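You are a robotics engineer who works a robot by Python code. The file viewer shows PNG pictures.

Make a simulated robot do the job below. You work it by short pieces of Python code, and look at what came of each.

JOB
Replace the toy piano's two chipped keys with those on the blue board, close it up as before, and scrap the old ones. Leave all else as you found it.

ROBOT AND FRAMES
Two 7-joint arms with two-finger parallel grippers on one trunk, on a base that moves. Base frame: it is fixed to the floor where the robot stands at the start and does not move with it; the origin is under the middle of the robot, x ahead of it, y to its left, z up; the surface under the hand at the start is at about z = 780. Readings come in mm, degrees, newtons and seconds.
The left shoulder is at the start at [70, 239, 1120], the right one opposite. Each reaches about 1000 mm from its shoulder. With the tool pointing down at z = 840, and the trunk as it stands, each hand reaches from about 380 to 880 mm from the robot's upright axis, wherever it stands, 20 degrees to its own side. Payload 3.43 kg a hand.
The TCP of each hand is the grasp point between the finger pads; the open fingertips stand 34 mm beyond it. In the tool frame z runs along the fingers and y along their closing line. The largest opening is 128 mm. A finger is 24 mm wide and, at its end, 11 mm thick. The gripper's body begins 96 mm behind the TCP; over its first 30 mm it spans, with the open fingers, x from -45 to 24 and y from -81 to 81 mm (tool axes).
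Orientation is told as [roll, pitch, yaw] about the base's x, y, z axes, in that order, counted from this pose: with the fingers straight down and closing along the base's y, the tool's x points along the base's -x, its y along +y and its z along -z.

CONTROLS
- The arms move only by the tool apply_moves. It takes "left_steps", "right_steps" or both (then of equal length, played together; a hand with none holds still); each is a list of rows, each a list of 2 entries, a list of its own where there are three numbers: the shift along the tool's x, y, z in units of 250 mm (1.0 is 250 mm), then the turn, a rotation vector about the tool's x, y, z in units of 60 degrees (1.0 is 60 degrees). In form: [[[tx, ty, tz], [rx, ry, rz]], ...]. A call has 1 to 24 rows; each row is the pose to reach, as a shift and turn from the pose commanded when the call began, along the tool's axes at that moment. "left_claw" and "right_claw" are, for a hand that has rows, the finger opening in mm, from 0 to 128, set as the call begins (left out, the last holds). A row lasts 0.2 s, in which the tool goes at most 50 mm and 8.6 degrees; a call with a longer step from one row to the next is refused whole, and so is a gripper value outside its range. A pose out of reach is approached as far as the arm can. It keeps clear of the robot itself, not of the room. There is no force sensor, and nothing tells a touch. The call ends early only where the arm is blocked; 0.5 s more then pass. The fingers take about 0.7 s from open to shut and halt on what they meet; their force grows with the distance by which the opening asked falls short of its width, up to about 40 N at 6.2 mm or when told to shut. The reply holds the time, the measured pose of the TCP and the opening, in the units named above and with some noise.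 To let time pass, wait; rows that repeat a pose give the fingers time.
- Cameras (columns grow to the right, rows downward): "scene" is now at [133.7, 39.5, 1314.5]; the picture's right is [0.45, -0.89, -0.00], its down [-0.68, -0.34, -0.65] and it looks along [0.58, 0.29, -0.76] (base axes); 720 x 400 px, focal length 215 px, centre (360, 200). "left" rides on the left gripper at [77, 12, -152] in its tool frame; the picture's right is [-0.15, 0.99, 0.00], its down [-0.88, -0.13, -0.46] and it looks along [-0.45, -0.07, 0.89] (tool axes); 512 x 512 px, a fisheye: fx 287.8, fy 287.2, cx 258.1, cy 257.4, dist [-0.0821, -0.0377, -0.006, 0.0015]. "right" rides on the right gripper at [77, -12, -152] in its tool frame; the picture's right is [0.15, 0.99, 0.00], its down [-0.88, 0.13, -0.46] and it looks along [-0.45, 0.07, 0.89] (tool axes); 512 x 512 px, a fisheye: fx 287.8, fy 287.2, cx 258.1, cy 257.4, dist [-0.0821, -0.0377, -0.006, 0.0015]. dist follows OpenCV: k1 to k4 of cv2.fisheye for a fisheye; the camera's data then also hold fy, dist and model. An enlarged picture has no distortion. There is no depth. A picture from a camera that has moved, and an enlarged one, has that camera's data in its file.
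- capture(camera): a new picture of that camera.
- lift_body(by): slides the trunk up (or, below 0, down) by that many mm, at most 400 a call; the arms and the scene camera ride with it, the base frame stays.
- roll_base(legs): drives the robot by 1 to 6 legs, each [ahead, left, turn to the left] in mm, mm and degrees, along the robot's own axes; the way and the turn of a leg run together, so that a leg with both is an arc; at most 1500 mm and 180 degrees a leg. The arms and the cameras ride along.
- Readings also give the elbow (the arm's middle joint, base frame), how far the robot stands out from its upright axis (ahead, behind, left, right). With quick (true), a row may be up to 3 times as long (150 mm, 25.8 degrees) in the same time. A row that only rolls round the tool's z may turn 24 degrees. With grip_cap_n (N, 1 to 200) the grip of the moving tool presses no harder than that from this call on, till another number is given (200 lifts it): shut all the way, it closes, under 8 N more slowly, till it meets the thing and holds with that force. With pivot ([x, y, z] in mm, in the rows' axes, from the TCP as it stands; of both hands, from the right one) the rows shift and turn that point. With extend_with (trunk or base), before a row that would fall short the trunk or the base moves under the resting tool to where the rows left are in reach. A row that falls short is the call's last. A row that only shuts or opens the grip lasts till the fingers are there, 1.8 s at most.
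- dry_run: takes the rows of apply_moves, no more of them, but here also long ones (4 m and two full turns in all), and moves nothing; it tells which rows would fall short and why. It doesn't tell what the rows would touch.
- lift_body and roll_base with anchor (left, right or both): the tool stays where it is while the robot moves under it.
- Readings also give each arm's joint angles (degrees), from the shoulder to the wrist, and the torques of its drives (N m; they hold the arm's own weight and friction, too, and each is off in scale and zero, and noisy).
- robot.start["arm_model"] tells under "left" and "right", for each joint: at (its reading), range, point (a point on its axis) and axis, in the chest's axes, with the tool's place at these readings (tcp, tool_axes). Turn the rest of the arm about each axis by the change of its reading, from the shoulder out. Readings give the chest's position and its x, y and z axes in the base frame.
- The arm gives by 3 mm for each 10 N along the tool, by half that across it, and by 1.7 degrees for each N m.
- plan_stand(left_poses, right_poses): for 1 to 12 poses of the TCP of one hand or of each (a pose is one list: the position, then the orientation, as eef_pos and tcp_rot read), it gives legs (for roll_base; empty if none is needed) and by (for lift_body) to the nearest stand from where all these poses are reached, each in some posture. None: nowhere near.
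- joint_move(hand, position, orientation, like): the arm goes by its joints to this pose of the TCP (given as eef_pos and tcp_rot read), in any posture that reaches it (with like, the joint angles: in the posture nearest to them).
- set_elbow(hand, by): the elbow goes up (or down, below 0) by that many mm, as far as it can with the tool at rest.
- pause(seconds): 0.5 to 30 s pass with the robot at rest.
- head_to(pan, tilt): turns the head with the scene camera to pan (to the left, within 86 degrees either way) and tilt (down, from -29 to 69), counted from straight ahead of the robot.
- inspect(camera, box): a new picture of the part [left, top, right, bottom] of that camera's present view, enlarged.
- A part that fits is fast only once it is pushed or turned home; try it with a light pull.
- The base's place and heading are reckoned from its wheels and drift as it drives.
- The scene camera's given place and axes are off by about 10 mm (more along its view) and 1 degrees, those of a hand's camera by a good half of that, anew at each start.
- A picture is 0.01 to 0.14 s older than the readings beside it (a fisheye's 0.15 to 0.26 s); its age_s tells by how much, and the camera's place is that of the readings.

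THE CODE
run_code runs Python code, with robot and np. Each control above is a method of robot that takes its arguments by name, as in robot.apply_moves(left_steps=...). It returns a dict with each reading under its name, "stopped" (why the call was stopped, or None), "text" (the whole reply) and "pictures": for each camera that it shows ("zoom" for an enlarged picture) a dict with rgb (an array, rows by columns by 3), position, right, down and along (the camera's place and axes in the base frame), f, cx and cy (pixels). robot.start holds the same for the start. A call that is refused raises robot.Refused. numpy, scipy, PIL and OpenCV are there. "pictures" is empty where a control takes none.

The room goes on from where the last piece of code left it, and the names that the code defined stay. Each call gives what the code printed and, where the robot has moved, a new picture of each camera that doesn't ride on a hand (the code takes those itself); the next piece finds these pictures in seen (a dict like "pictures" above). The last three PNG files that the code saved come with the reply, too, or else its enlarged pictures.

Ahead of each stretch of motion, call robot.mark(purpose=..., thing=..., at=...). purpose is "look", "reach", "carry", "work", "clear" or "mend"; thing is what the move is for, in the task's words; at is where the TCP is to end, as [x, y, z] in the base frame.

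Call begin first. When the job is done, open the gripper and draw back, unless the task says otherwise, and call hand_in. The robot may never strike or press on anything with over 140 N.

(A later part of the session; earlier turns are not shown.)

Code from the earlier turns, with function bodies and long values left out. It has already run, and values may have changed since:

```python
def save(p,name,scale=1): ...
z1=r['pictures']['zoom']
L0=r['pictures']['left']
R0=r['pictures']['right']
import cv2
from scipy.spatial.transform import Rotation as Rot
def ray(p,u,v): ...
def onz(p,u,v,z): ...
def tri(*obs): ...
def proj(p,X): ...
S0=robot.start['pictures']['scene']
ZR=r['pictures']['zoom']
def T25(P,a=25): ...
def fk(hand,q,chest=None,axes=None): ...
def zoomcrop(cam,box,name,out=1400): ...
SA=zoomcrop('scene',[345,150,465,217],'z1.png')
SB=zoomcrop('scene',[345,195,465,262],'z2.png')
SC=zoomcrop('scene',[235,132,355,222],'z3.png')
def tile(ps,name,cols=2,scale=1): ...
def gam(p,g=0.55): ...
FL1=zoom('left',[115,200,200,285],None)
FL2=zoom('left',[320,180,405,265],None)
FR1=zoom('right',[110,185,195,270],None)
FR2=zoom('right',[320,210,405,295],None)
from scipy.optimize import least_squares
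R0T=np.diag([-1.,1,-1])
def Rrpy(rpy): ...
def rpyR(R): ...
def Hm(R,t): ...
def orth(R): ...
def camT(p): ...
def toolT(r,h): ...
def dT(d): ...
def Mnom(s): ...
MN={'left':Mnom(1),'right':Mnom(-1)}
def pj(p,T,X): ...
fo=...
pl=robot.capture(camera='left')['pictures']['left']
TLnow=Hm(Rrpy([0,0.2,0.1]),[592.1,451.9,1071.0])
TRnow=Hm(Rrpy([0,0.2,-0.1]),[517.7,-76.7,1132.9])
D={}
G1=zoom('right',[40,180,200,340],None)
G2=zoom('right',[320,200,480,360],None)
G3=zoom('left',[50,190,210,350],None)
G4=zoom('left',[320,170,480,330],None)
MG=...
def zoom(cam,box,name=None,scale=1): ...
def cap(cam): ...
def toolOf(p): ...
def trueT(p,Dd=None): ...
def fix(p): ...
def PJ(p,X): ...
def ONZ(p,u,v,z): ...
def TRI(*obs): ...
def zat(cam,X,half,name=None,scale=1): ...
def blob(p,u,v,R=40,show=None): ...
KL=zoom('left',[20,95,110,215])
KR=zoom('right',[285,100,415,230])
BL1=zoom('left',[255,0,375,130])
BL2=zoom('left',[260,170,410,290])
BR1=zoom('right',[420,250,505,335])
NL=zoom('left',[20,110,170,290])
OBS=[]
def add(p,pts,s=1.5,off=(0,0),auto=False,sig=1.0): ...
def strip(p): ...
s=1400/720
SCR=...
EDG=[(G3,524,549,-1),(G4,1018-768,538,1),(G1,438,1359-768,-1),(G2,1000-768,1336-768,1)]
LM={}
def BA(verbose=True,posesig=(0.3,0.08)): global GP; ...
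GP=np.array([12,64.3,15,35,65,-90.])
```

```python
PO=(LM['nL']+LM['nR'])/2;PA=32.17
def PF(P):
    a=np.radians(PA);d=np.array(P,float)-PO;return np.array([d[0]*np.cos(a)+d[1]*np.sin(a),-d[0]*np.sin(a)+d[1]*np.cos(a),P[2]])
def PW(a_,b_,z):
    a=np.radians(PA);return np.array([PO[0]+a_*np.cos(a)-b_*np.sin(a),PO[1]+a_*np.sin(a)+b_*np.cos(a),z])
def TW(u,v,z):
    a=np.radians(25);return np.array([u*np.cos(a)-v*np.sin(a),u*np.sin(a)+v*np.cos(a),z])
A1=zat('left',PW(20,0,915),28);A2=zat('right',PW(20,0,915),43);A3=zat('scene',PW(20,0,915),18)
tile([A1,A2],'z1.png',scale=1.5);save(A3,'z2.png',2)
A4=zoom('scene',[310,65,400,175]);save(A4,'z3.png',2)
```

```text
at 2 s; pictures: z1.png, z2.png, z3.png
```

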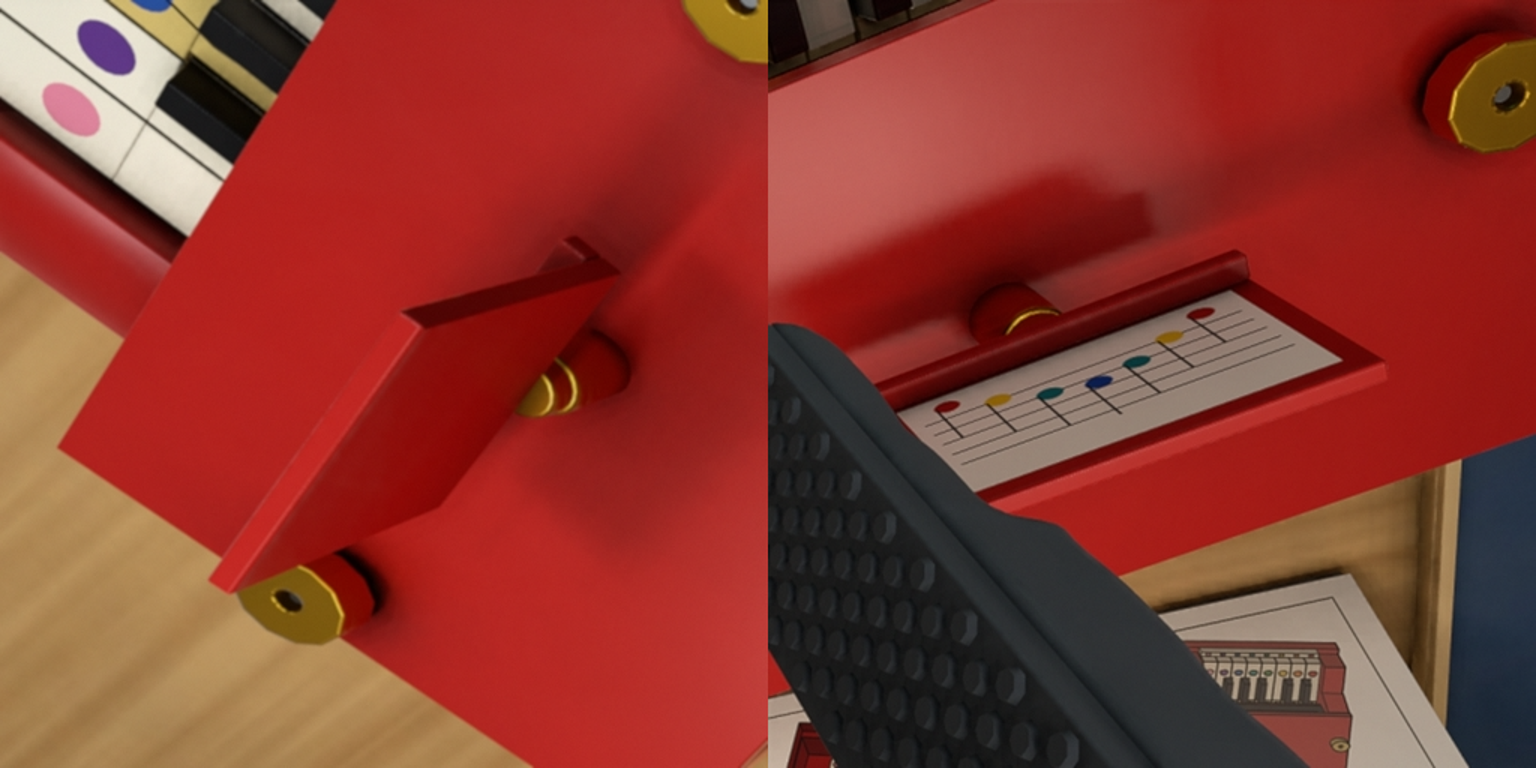

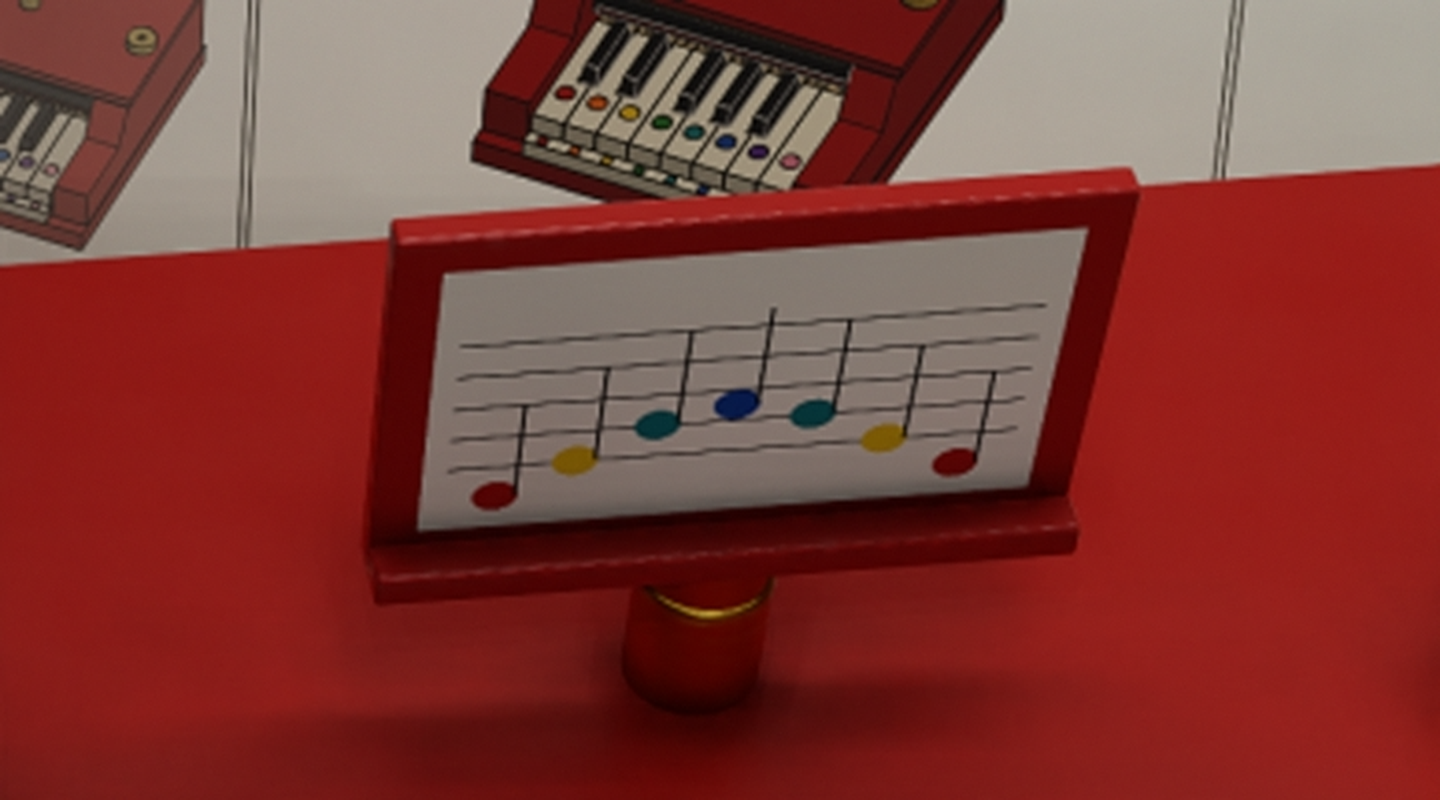

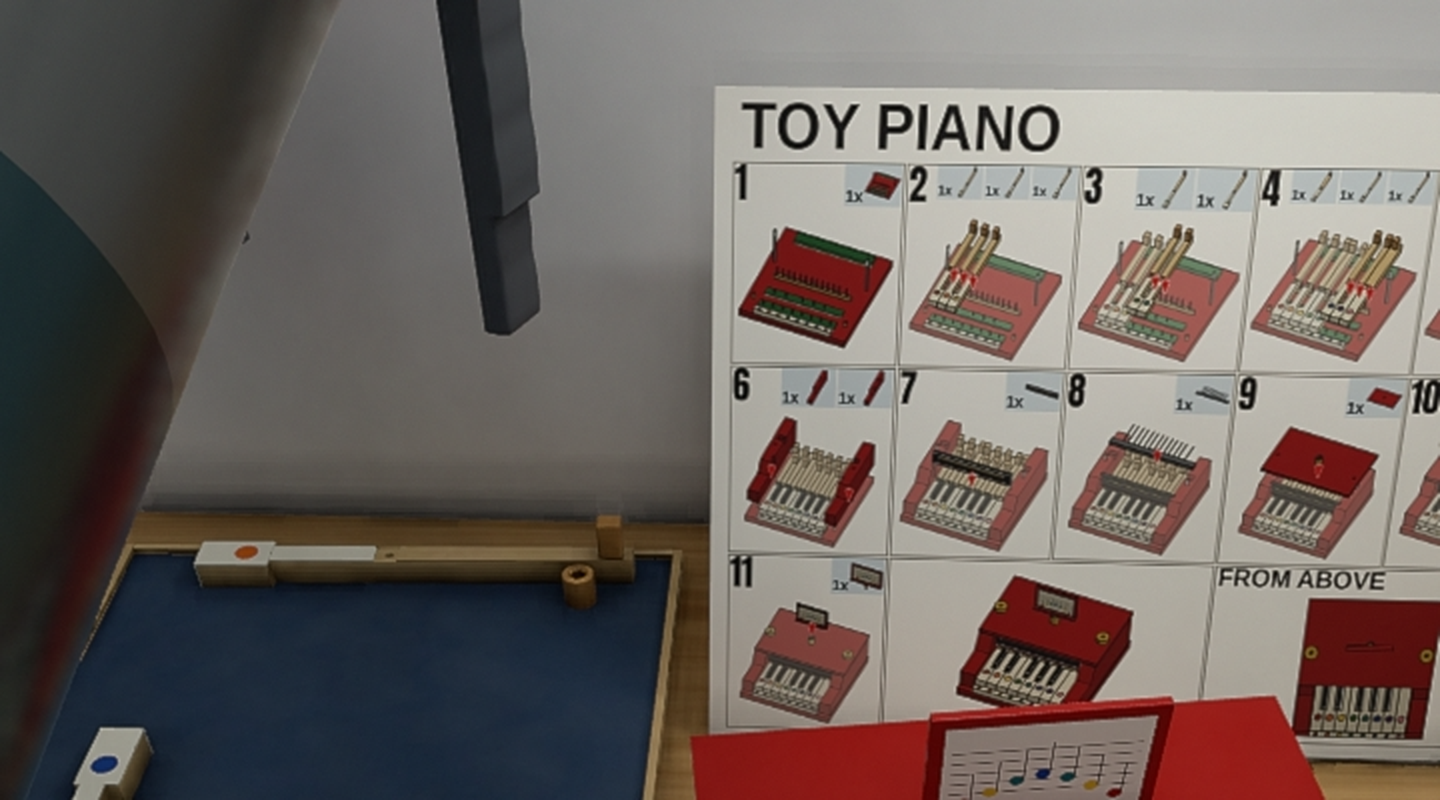

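```python
def a1(u,v): return (A1,u/1.5,v/1.5)
def a2(u,v): return (A2,(u-768)/1.5,v/1.5)
def a3(u,v): return (A3,u/2,v/2)
for n,o in dict(topFL=(a1(402,313),a2(1385,361),a3(394,242)),topBL=(a1(421,327),a2(1386,378),a3(394,220)),topFR=(a1(209,579),a3(1140,192)),topBR=(a1(229,594),a3(1131,168)),
   ledgeTopFL=(a1(563,241),a2(1246,256),a3(374,574)),ledgeBotFL=(a1(577,236),a2(1237,250),a3(378,603)),lFL=((SA,121/s,675/s),(NL,1186/1.5-512,1226/1.5-512))).items():
    X,e=TRI(*o);print(n,PF(X),e)
for n,o,z in (('sockbase',a1(597,361),872),('sockbase',a2(1008,318),872),('sockbase',a3(692,658),872),('sockF',a3(692,714),872),('sockL',a3(623,660),872),('sockR',a3(761,660),872),('rimF',a3(707,618),892)):
    print(n,PF(ONZ(*o,z)))
# poster
P1=ONZ(L0,408/2,440/2,780);P2=ONZ(L0,525/2,597/2,780);print('posterFL',T25(P1),'BL',T25(P2))
o,d=ray(fix(A4),715/2,86/2);o=T25(o);d=T25(d);print('top L',o+d*(T25(P1)[1]-o[1])/d[1], o,d)
print(T25(ONZ(R0,513/2,629/2,780)))
for n,o in dict(hamTL=((A4,597/2,521/2),(BL2,(833-768)/1.5,600/1.5)),hamTR=((A4,622/2,521/2),(BL2,(862-768)/1.5,585/1.5))).items():
    X,e=TRI(*o);print(n,T25(X),e)
B1=zat('left',TW(885,105,810),16);B2=zat('right',TW(885,105,810),8);B3=zat('left',TW(480,335,815),8);B4=zat('scene',TW(885,105,810),12)
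tile([B1,B2,B3],'z1.png',scale=1.5);save(B4,'z2.png',2)
```

```text
topFL [ 13.16  44.56 950.84] [0.4, 0.1, 0.5]
topBL [ 16.96  44.25 950.9 ] [0.1, 0.3, 0.2]
topFR [ 12.69 -44.79 950.48] [0.1, 0.1]
topBR [ 17.05 -44.9  950.63] [0.2, 0.2]
ledgeTopFL [  6.78  44.66 902.12] [0.3, 0.3, 0.4]
ledgeBotFL [  6.45  44.51 897.76] [0.0, 0.3, 0.3]
lFL [-65.09 133.24 870.73] [4.2, 4.2]
sockbase [ 15.01  -0.53 872.  ]
sockbase [ 17.     0.83 872.  ]
sockbase [ 17.21  -0.91 872.  ]
sockF [  7.1    1.16 872.  ]
sockL [ 17.8    8.18 872.  ]
sockR [ 15.89  -9.85 872.  ]
rimF [  4.71   2.09 892.  ]
posterFL [755.41  33.62 780.  ] BL [943.74  29.41 780.  ]
top L [ 968.64   33.62 1018.58] [ 132.61  -20.46 1321.35] [ 0.94  0.06 -0.34]
[ 742.91 -385.01  780.  ]
hamTL [878.08  96.81 833.88] [4.5, 4.5]
hamTR [895.57  94.98 815.09] [6.3, 6.3]
at 2 s; pictures: z1.png, z2.png
```

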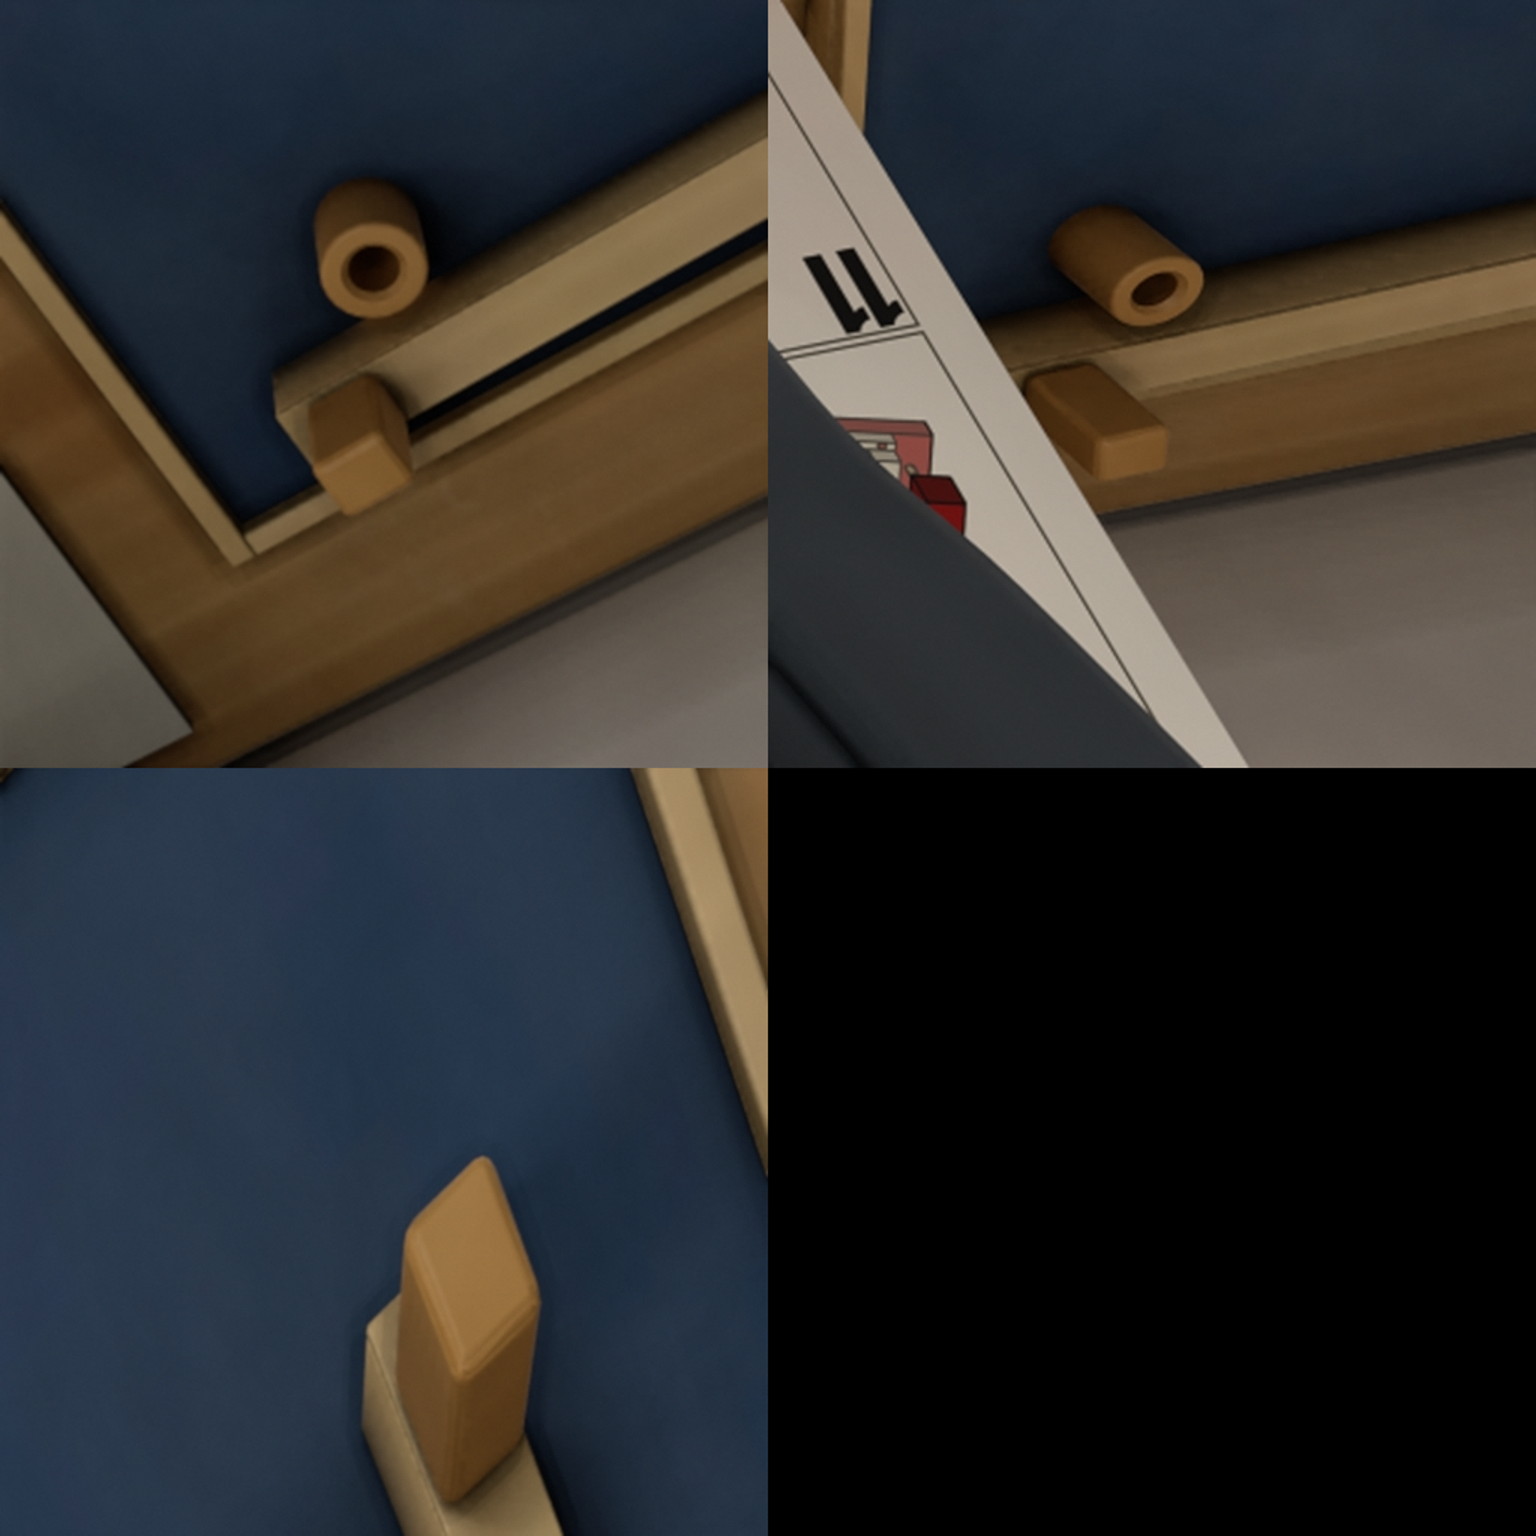

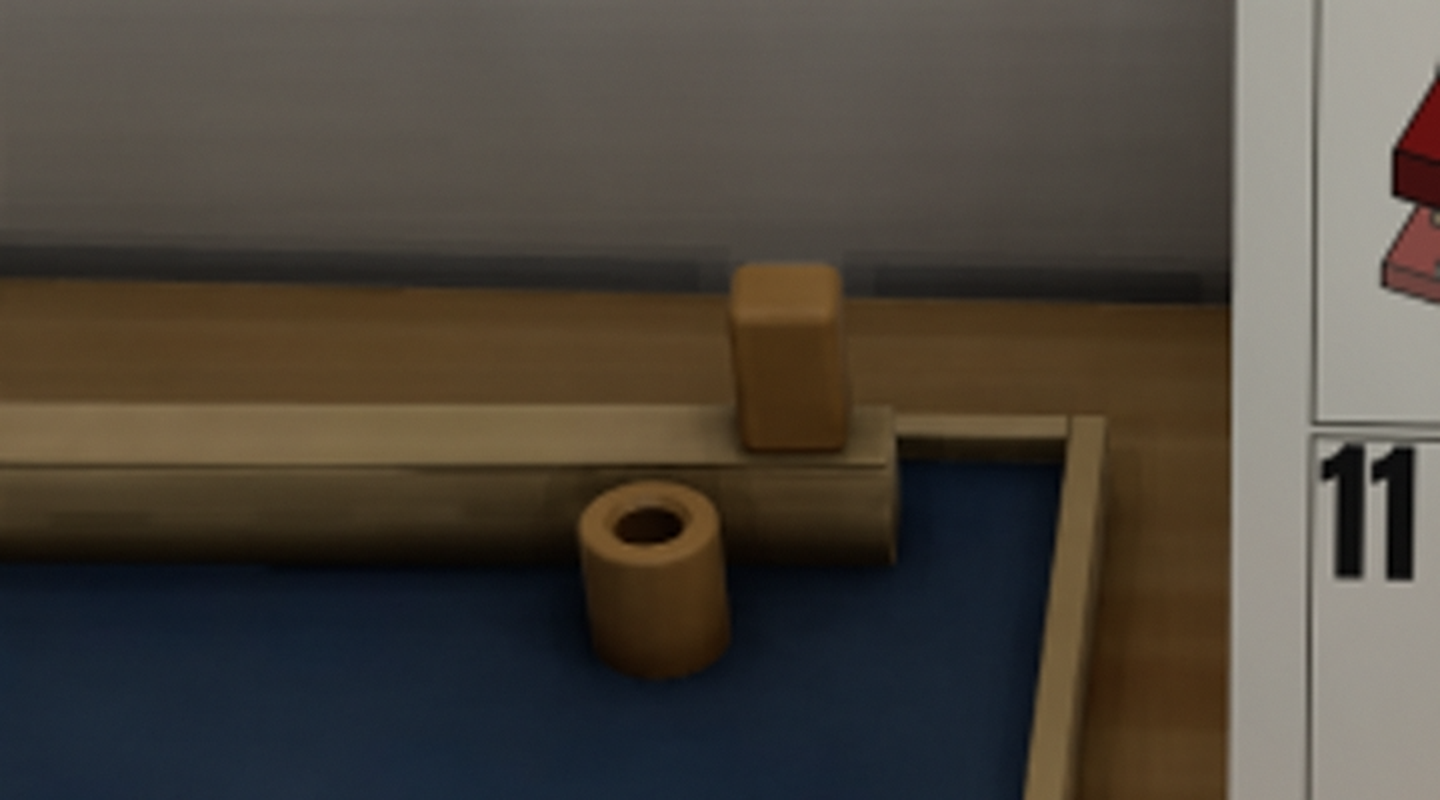

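```python
def RY(yaw,pitch=0,roll=0): return Rrpy([roll,pitch,yaw])
CMD={'left':TLnow.copy(),'right':TRnow.copy()};YAW={'left':0.1,'right':-0.1};LAST={}
def Rz(a): return Rot.from_euler('z',a,degrees=True).as_matrix()
def split(R,near):
    # R = Tilt @ Rz(yaw) @ R0T ; tilt rotvec (deg, horizontal)
    z=R[:,2];ax=np.cross([0,0,-1.],z);n=np.linalg.norm(ax);tv=ax/n*np.arctan2(n,-z[2]) if n>1e-9 else np.zeros(3)
    Q=Rot.from_rotvec(-tv).as_matrix()@R@R0T;y=np.degrees(np.arctan2(Q[1,0],Q[0,0]));y+=360*round((near-y)/360)
    return y,np.degrees(tv[:2])
def mk(v): return Hm(Rot.from_rotvec(np.radians([v[4],v[5],0])).as_matrix()@Rz(v[3])@R0T,v[:3])
def vec(h,T=None):
    T=CMD[h] if T is None else T;y,t=split(T[:3,:3],YAW[h]);return np.r_[T[:3,3],y,t]
def W(P,yaw,tilt=(0,0)): return np.r_[P,yaw,tilt].astype(float)
def path(h,wps,v=40,w=8.0,rad=25,n=None,ramp=2):
    pts=[vec(h)]+[np.array(x,float) for x in wps]
    def L(a,b): return max(np.linalg.norm(b[:3]-a[:3])/v,np.linalg.norm(b[3:]-a[3:])/w,1e-6)
    dense=[pts[0]]
    for i in range(1,len(pts)):
        a,b=pts[i-1],pts[i]
        if i<len(pts)-1:
            c=pts[i+1];f1=min(.45,rad/max(np.linalg.norm(b[:3]-a[:3]),1e-6));f2=min(.45,rad/max(np.linalg.norm(c[:3]-b[:3]),1e-6))
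            p0=b+(a-b)*f1;p2=b+(c-b)*f2
            for t in np.linspace(0,1,12): dense.append((1-t)**2*p0+2*t*(1-t)*b+t*t*p2)
        else: dense.append(b)
    dense=np.array(dense);S=np.r_[0,np.cumsum([L(dense[i],dense[i+1]) for i in range(len(dense)-1)])]
    def prof(N):
        k=np.arange(N);return np.minimum(1,np.minimum((k+1)/(ramp+.5),(N-k)/(ramp+1.)))
    N=1
    while prof(N).sum()<S[-1]: N+=1
    N=max(N,n or 0);sp=prof(N);ss=np.cumsum(sp)/sp.sum()*S[-1]
    return np.array([[np.interp(x,S,dense[:,j]) for j in range(6)] for x in ss])
def rows(T0,V):
    Ti=np.linalg.inv(T0);out=[]
    for x in V:
        T=Ti@mk(x);out.append([(T[:3,3]/250).tolist(),(np.degrees(Rot.from_matrix(T[:3,:3]).as_rotvec())/60).tolist()])
    return out
def rows2(T0,V,y0):
    # keep the rotation vector continuous past 180 degrees
    out=rows(T0,V);prev=np.zeros(3)
    for o in out:
        r=np.array(o[1])*60;n=np.linalg.norm(r)
        if n>1e-6:
            r=min([r*(1+k*360/n) for k in(-2,-1,0,1)],key=lambda q:np.linalg.norm(q-prev))
        o[1]=(r/60).tolist();prev=r
    return out
def show(r,hs):
    for h in hs:
        m=vec(h,toolT(r,h));print(h,'pos',m[:3],'PF',PF(m[:3])[:2],'yaw',round(m[3],1),'tilt',m[4:],'gap',r[h+'_finger_gap'],'\n   j',r[h+'_joint angles'],'elb',r[h+'_elbow'],'\n   tq',r[h+'_joint torques'])
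    print('t',r['t'],'chest',r['chest position'],'stopped',r['stopped'])
def play(Vs,claw={},sync=True,quiet=False,**kw):
    N=max(len(V) for V in Vs.values());Vs={h:np.vstack([V]+[V[-1:]]*(N-len(V))) for h,V in Vs.items()}
    nc=-(-N//24);cuts=np.linspace(0,N,nc+1).round().astype(int)
    for c in range(nc):
        a=dict(kw)
        for h,V in Vs.items():
            a[h+'_steps']=rows2(CMD[h],V[cuts[c]:cuts[c+1]],0)
            if h in claw and c==0: a[h+'_claw']=claw[h]
        r=robot.apply_moves(**a);LAST.update(r)
        for h,V in Vs.items(): CMD[h]=mk(V[cuts[c+1]-1]);YAW[h]=V[cuts[c+1]-1][3]
        if r['stopped']:
            print('STOPPED',r['text']);
            for h in Vs: CMD[h]=toolT(r,h)
            return r
    for h,V in Vs.items():
        e=vec(h,toolT(r,h))-V[-1]
        if not quiet: print(h,'rows',N,'err',e)
        if sync is True or (sync and h in sync): CMD[h]=toolT(r,h)
    if not quiet: show(r,Vs)
    return r
def go(h,wps,claw=None,v=40,w=8.0,rad=25,n=None,ramp=2,**kw):
    return play({h:path(h,wps,v,w,rad,n,ramp)},{h:claw} if claw is not None else {},**kw)
def grip(h,gap,cap=None,**kw):
    if cap: kw['grip_cap_n']=cap
    return play({h:vec(h)[None]},{h:gap},sync=False,**kw)
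def dry(h,wps):
    V=np.array(wps,float);return robot.dry_run(**{h+'_steps':rows2(CMD[h],V,0)})['text']
nR=LM['nR'];nL=LM['nL']
print(dry('right',[W([560,-20,1060],-100),W([*nR[:2],990],-200),W([*nR[:2],908],-250),W([*nR[:2],908],-120),W([*nR[:2],908],0),W([*nR[:2],908],70)]))
print(dry('left',[W([540,340,1040],-50),W([*nL[:2],990],-100),W([*nL[:2],908],-130),W([*nL[:2],908],0),W([*nL[:2],908],120),W([*nL[:2],908],190)]))
# poster slope from the left camera
Lp=fix(L0)
for u,v in ((453,640),(452,642),(430,540)):
    o,d=ray(Lp,u/2,v/2);o=T25(o);d=T25(d);print(o+d*(32-o[1])/d[1])
Ga=zoom('scene',[470,0,720,170]);save(Ga,'z1.png',2)
N1=zat('right',nR,14);N2=zat('left',nL,12);tile([N1,N2],'z2.png',scale=1.5)
```

```text
every row is in reach
left hand would fall short: row 2, 3, 4, 5, 6 (row 2: the arm would meet the robot's body; short by 121.0 mm and 49.0 degrees; another posture of the arm reaches the last pose; with extend_with the robot looks for a place from which the rows are in reach)
[847.14  32.   941.73]
[846.42  32.   944.48]
[808.2   32.   868.24]
at 2 s; pictures: scene, z1.png, z2.png
```

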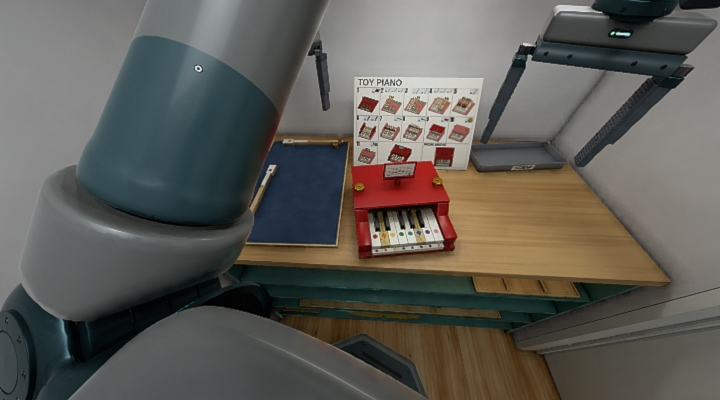

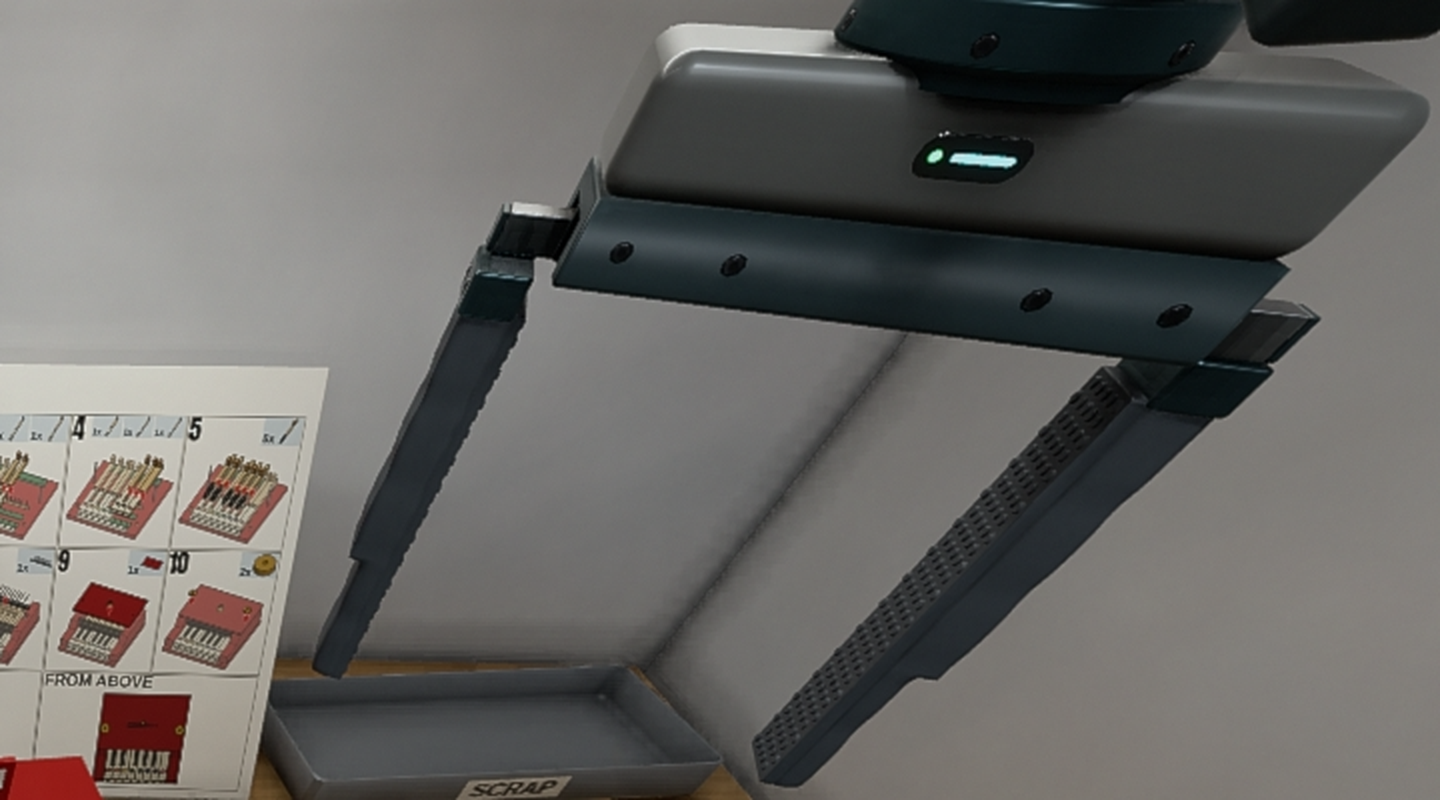

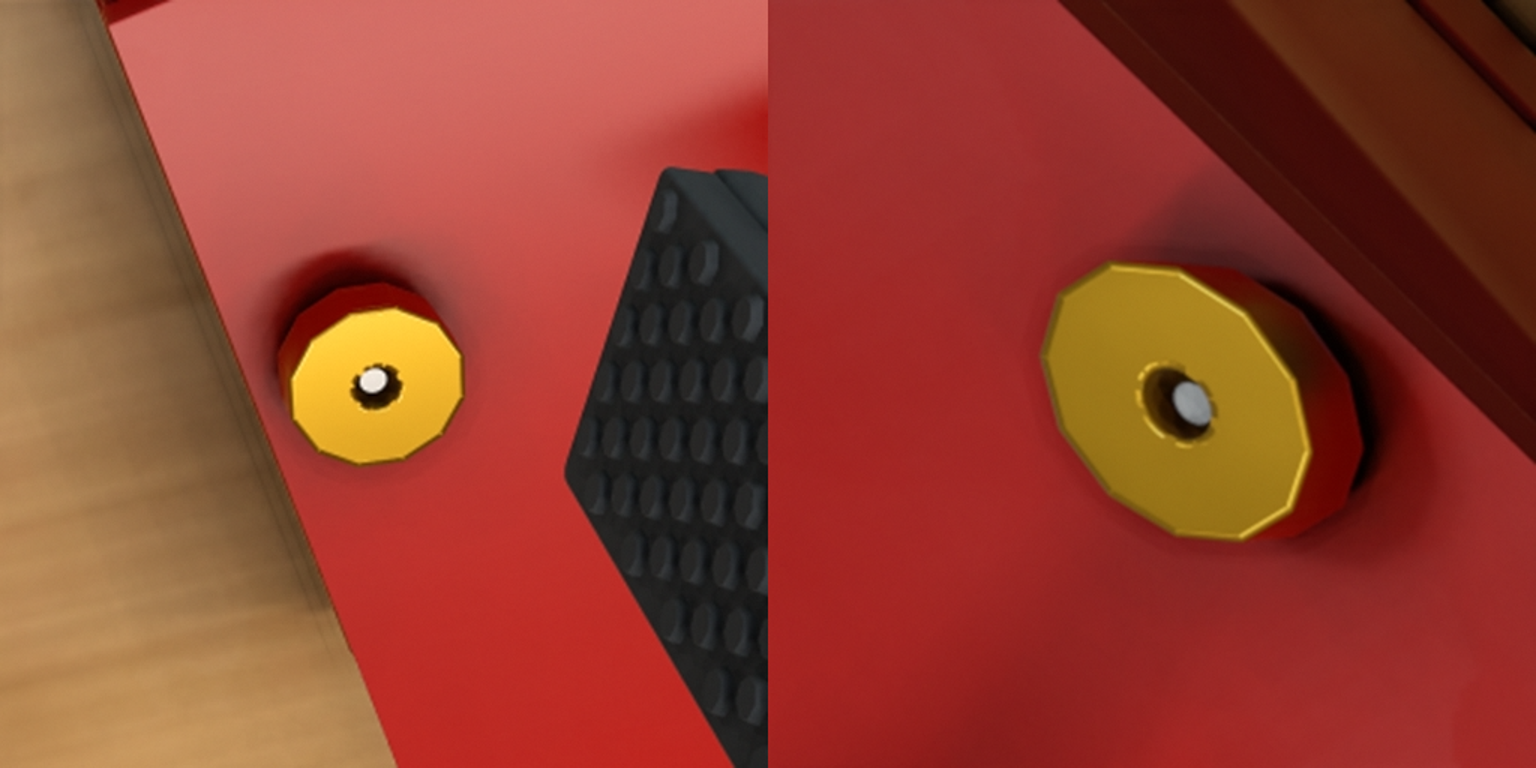

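```python
def nutfit(p,verts,z,off=(0,0),s=1.5):
    P=np.array([ONZ(p,(u-off[0])/s,(v-off[1])/s,z)[:2] for u,v in verts])
    A=np.c_[2*P,np.ones(len(P))];c=np.linalg.lstsq(A,(P**2).sum(1),rcond=None)[0];R=np.sqrt(c[2]+c[0]**2+c[1]**2)
    an=np.arctan2(*(P-c[:2]).T[::-1]);ph=np.degrees(np.angle(np.exp(12j*an).mean()))/12
    return c[:2],R,ph
print(nutfit(N1,[(290,380),(308,340),(347,312),(395,307),(438,325),(463,358),(466,398),(445,436),(408,461),(360,465),(318,450),(293,417)],886.8))
print(nutfit(N2,[(1110,263),(1180,268),(1249,312),(1298,380),(1311,452),(1295,511),(1243,540),(1176,534),(1110,493),(1060,428),(1041,357),(1060,293)],887.1,(768,0)))
print('stud',TRI((N1,373/1.5,380/1.5),(SA,1080/s,360/s)),TRI((N2,(1191-768)/1.5,402/1.5),(SA,169/s,428/s)))
robot.mark(purpose='reach',thing="right nut of the piano's lid",at=[*map(float,nR[:2]),908])
r=go('right',[W([600,25,1030],-190),W([*nR[:2],965],-235)],claw=46,w=13,quick=True)
N3=zat('right',nR,45);K3=zat('right',PW(-120,0,820),70);tile([N3,K3],'z1.png',scale=1.5);save(cap('right'),'z2.png',2)
```

```text
(array([617.46,  44.4 ]), np.float64(13.445463193244006), np.float64(2.2200697677955006))
(array([497.11, 234.76]), np.float64(13.426662853358085), np.float64(2.1072569665249063))
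stud (array([617.42,  44.23, 884.33]), [0.0, 0.0]) (array([497.06, 234.89, 885.26]), [0.1, 0.1])
right rows 20 err [-2.44  1.58  2.4  -0.1  -0.06  0.08]
right pos [614.4  46.2 967.4] PF [  -1.31 -109.7 ] yaw -235.1 tilt [-0.06  0.08] gap 45.7 
   j [124.4, -0.7, -130.0, 83.7, -45.5, 61.9, 114.9] elb [435.6, -209.2, 1343.9] 
   tq [27.03, 3.98, 7.54, -7.14, 0.01, -0.39, -0.31]
t 7.7 chest [4.4, 1.6, 1119.2] stopped None
at 8 s; pictures: scene, z1.png, z2.png
```

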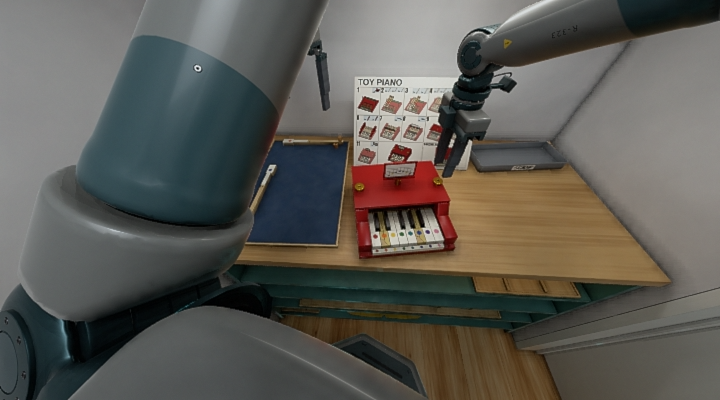

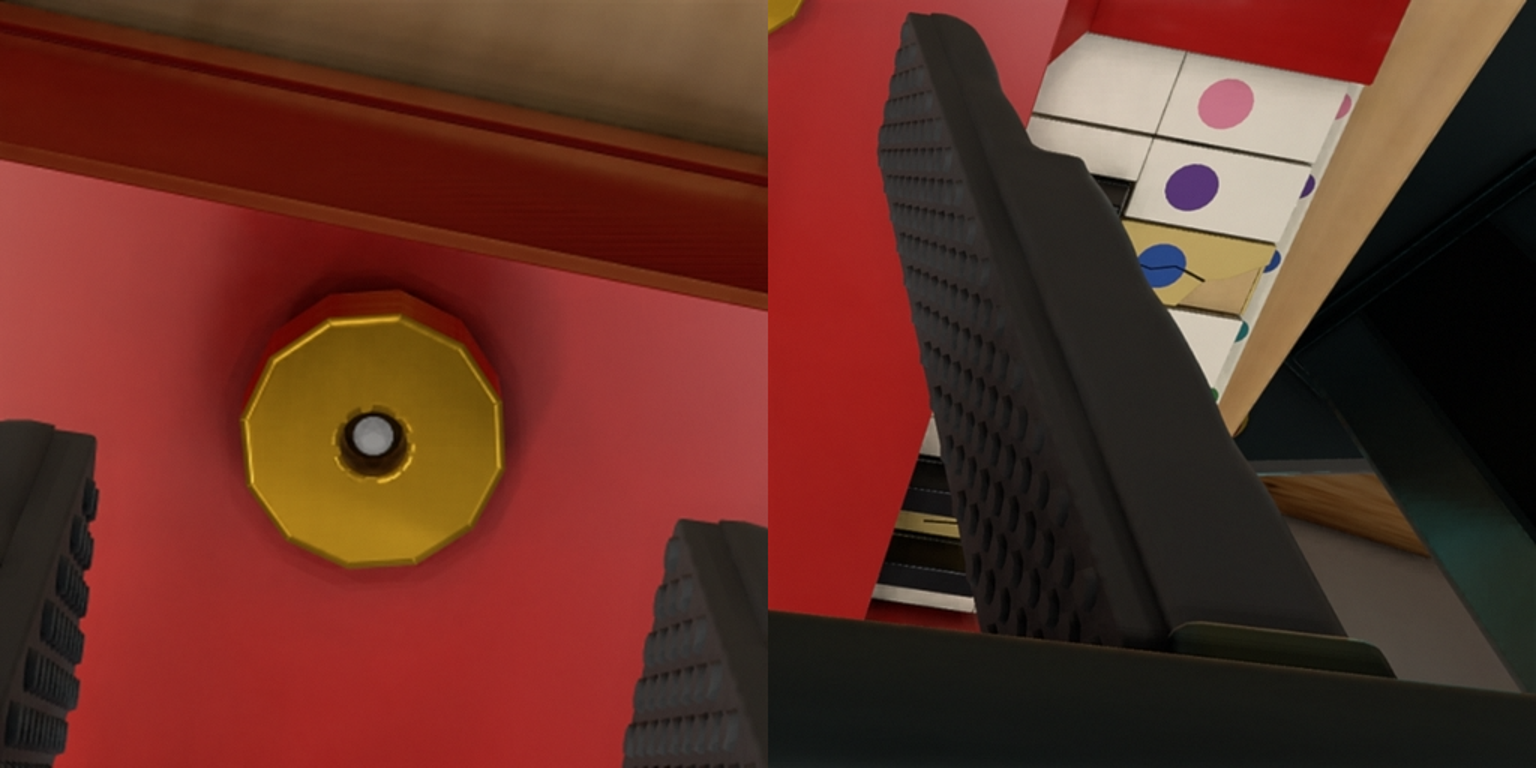

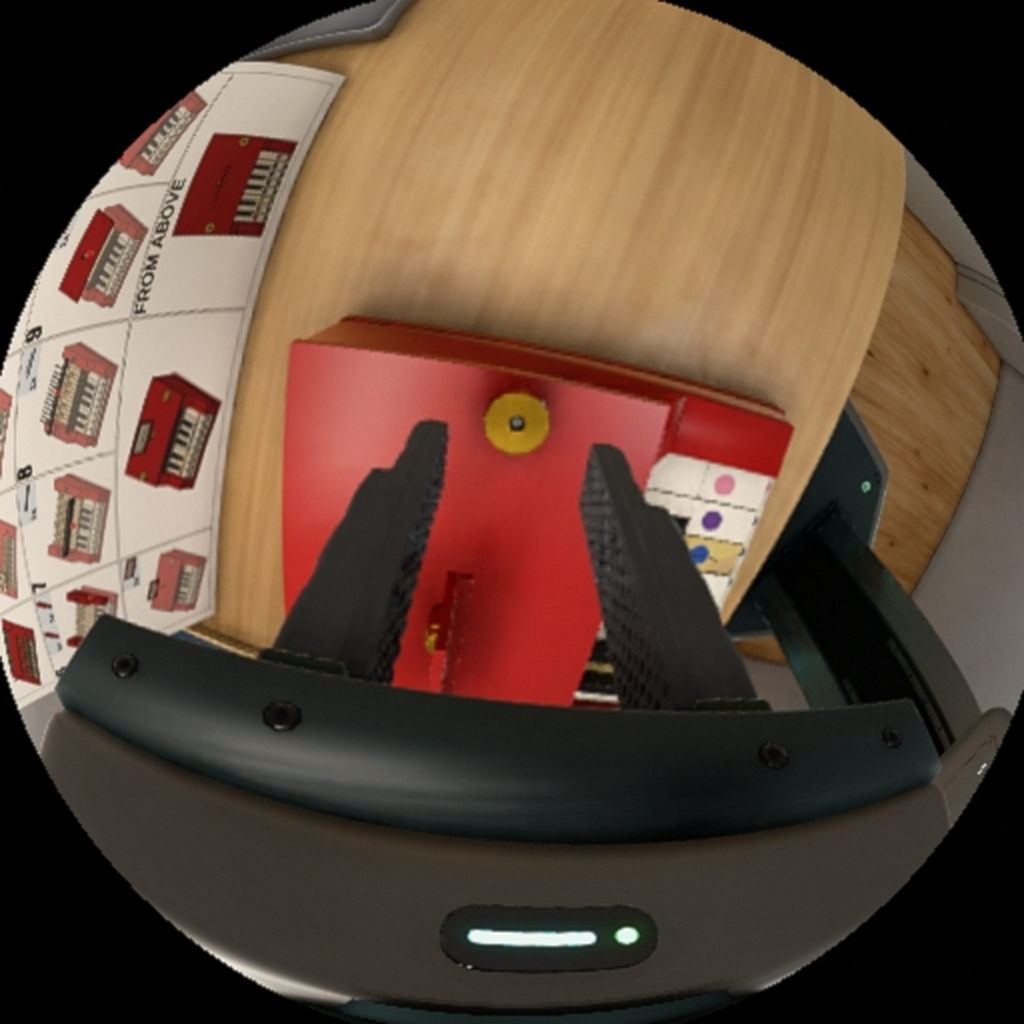

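```python
print(nutfit(N3,[(242,420),(271,355),(331,316),(404,315),(467,349),(502,406),(504,471),(473,529),(415,563),(346,567),(283,539),(246,485)],886.9))
add(N3,dict(nR=(374,442)));add(K3,dict(k7=(1226,103),k6=(1192,187)),1.5,(768,0),auto=True)
C1=zat('right',LM['lBR'],22);C2=zat('right',LM['lFR'],22);C3=zat('right',PW(15,-20,900),43)
def mark(p,Xs,s=1.5):
    im=cv2.resize(p['rgb'],None,fx=s,fy=s,interpolation=cv2.INTER_CUBIC)
    for X in Xs:
        u,v=PJ(p,X)*s;cv2.drawMarker(im,(int(u),int(v)),(0,255,0),cv2.MARKER_CROSS,9,1)
    return im
tile([mark(C1,[LM['lBR']]),mark(C2,[LM['lFR']]),gam({'rgb':mark(C3,[PW(15,0,872),PW(6.5,-45,902),PW(17,-45,951)])})],'z1.png')
for n in ('k7','k6'): print(n,[PJ(o[0],LM[n])-np.array(o[1:3]) for o in OBS if o[3]==n])
print(fk('right',r['right_joint angles'],r['chest position'],r['chest axes'])[0])
```

```text
(array([614.62,  48.45]), np.float64(13.549961623158318), np.float64(1.1919723280593313))
k7 [array([ 0.2 , -0.01]), array([ 0.03, -0.14]), array([ 0.62, -0.44]), array([  1.79, -13.04])]
k6 [array([0.  , 0.06]), array([-0.09, -0.1 ]), array([ 0.36, -0.13]), array([  1.66, -12.49])]
[609.81  46.54 970.03]
at 8 s; pictures: z1.png
```

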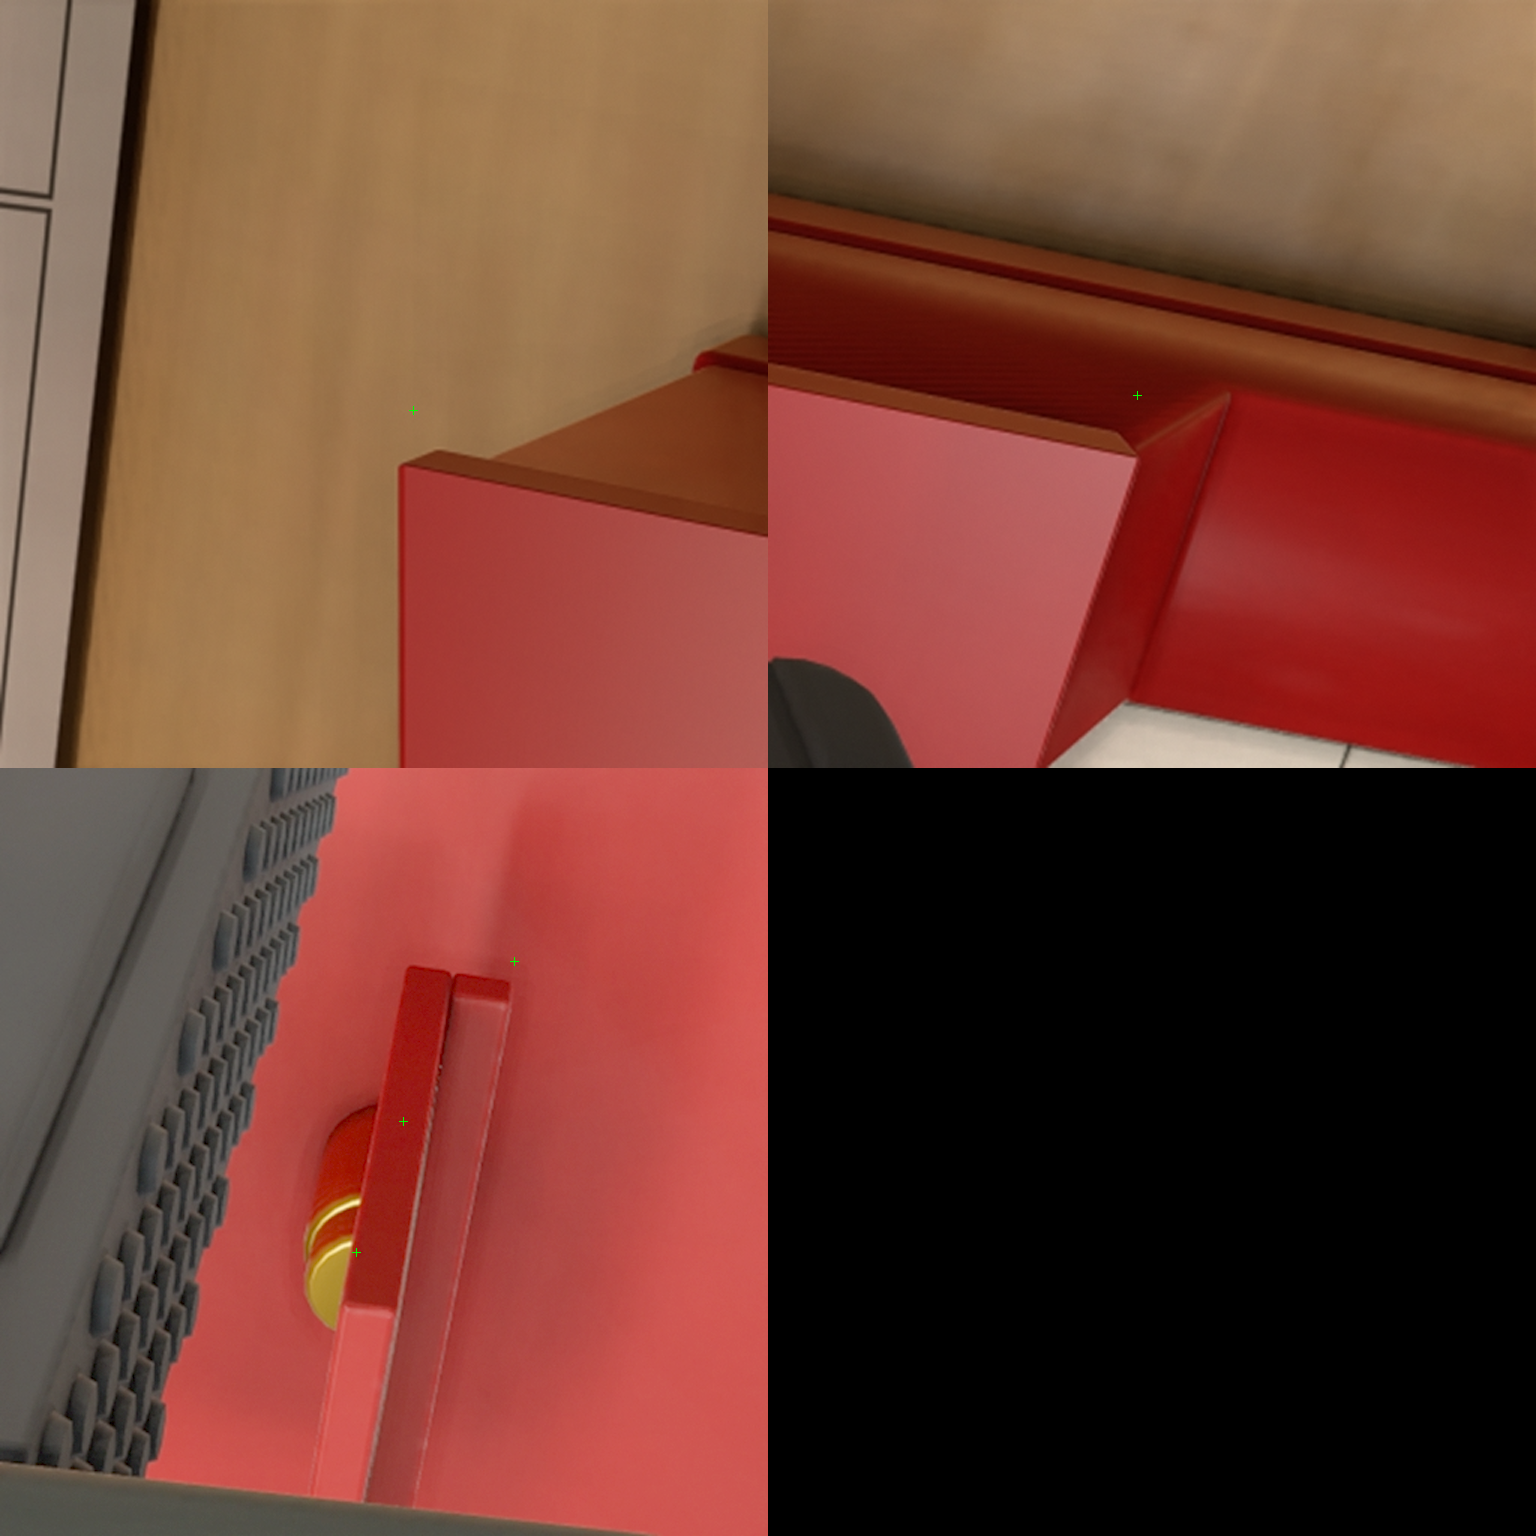

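```python
add(C1,dict(lBR=(400,465)));add(C2,dict(lFR=(1137,458)),1.5,(768,0))
add(A1,dict(stBR=(229,594),stFR=(209,579),stFL=(402,313),stBL=(421,327)));add(A3,dict(stBR=(1131,168),stFR=(1140,192),stFL=(394,242),stBL=(394,220)),2)
add(A2,dict(stFL=(1385,361),stBL=(1386,378)),1.5,(768,0));add(C3,dict(stBR=(343,1304),stFR=(394,1311)),1.5,(0,768))
for sg,u,v in ((-1,95,435),(1,680,520)): print(pj(N3,MN['right']@dT(D['right']),np.array([GP[0],sg*(GP[1]-64+45.7/2),34]))*1.5,u,v)
print(np.round(np.linalg.inv(toolT(r,'right'))@camT(N3),4).tolist())
BA()
for n in ('nL','nR','lBR','lFR','k7','k0','stFL','stBL','stFR','stBR'): print(n,LM[n],PF(LM[n]))
```

```text
[101.5  439.44] 95 435
[673.91 520.59] 680 520
[[0.1471, -0.8805, -0.4506, 77.5949], [0.9891, 0.1302, 0.0685, -11.6875], [-0.0016, -0.4558, 0.8901, -152.9206], [0.0, 0.0, 0.0, 1.0]]
left [-3.22  6.35 -2.43 -0.92  0.44 -0.25] +- [0.27 0.42 1.18 0.13 0.08 0.07]
right [ 0.64  1.39  9.01 -0.01 -0.04  0.02] +- [0.32 0.37 1.14 0.11 0.09 0.07]
scene [ -0.88  -1.78 -10.48   0.19  -0.67   0.44] +- [1.17 1.63 1.41 0.17 0.13 0.12]
grip [  11.67   65.08   22.24   30.01   54.66 -104.51] fr [ 0.3  0.4  0.6 -0.6 -0.5 -0.6  0.2  1.2 -0.3  0.  -1.1 -0.5 -0.6  0.3
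 -0.6  0.5  0.  -0.  -0.   0.4  0.1 -0.1 -0.2 -0.6 -0.2  0.3  0.1  0.2
 -0.1 -0.2 -0.1 -0.2 -0.3 -0.8 -0.6  0.3]
rms 0.36065608586246656 Vmax [0.51 1.05 0.48 0.07 0.03 0.02]
nL [496.31 235.63 891.95] [ -0.42 113.52 891.95]
nR [615.68  46.04 891.28] [  -0.32 -110.52  891.28]
lBR [712.79  87.24 877.1 ] [ 103.82 -127.35  877.1 ]
lFR [570.26  -2.75 877.17] [ -64.74 -127.64  877.17]
k7 [492.35   3.84 829.12] [-127.17  -80.57  829.12]
k0 [404.85 142.74 829.35] [-127.29   83.59  829.35]
stFL [543.33 185.47 954.89] [ 12.68  46.03 954.89]
stBL [546.73 187.21 954.96] [ 16.48  45.69 954.96]
stFR [590.51 110.04 954.78] [ 12.46 -42.94 954.78]
stBR [594.22 112.29 954.95] [ 16.79 -43.01 954.95]
at 8 s; pictures: none, as the robot has not moved
```

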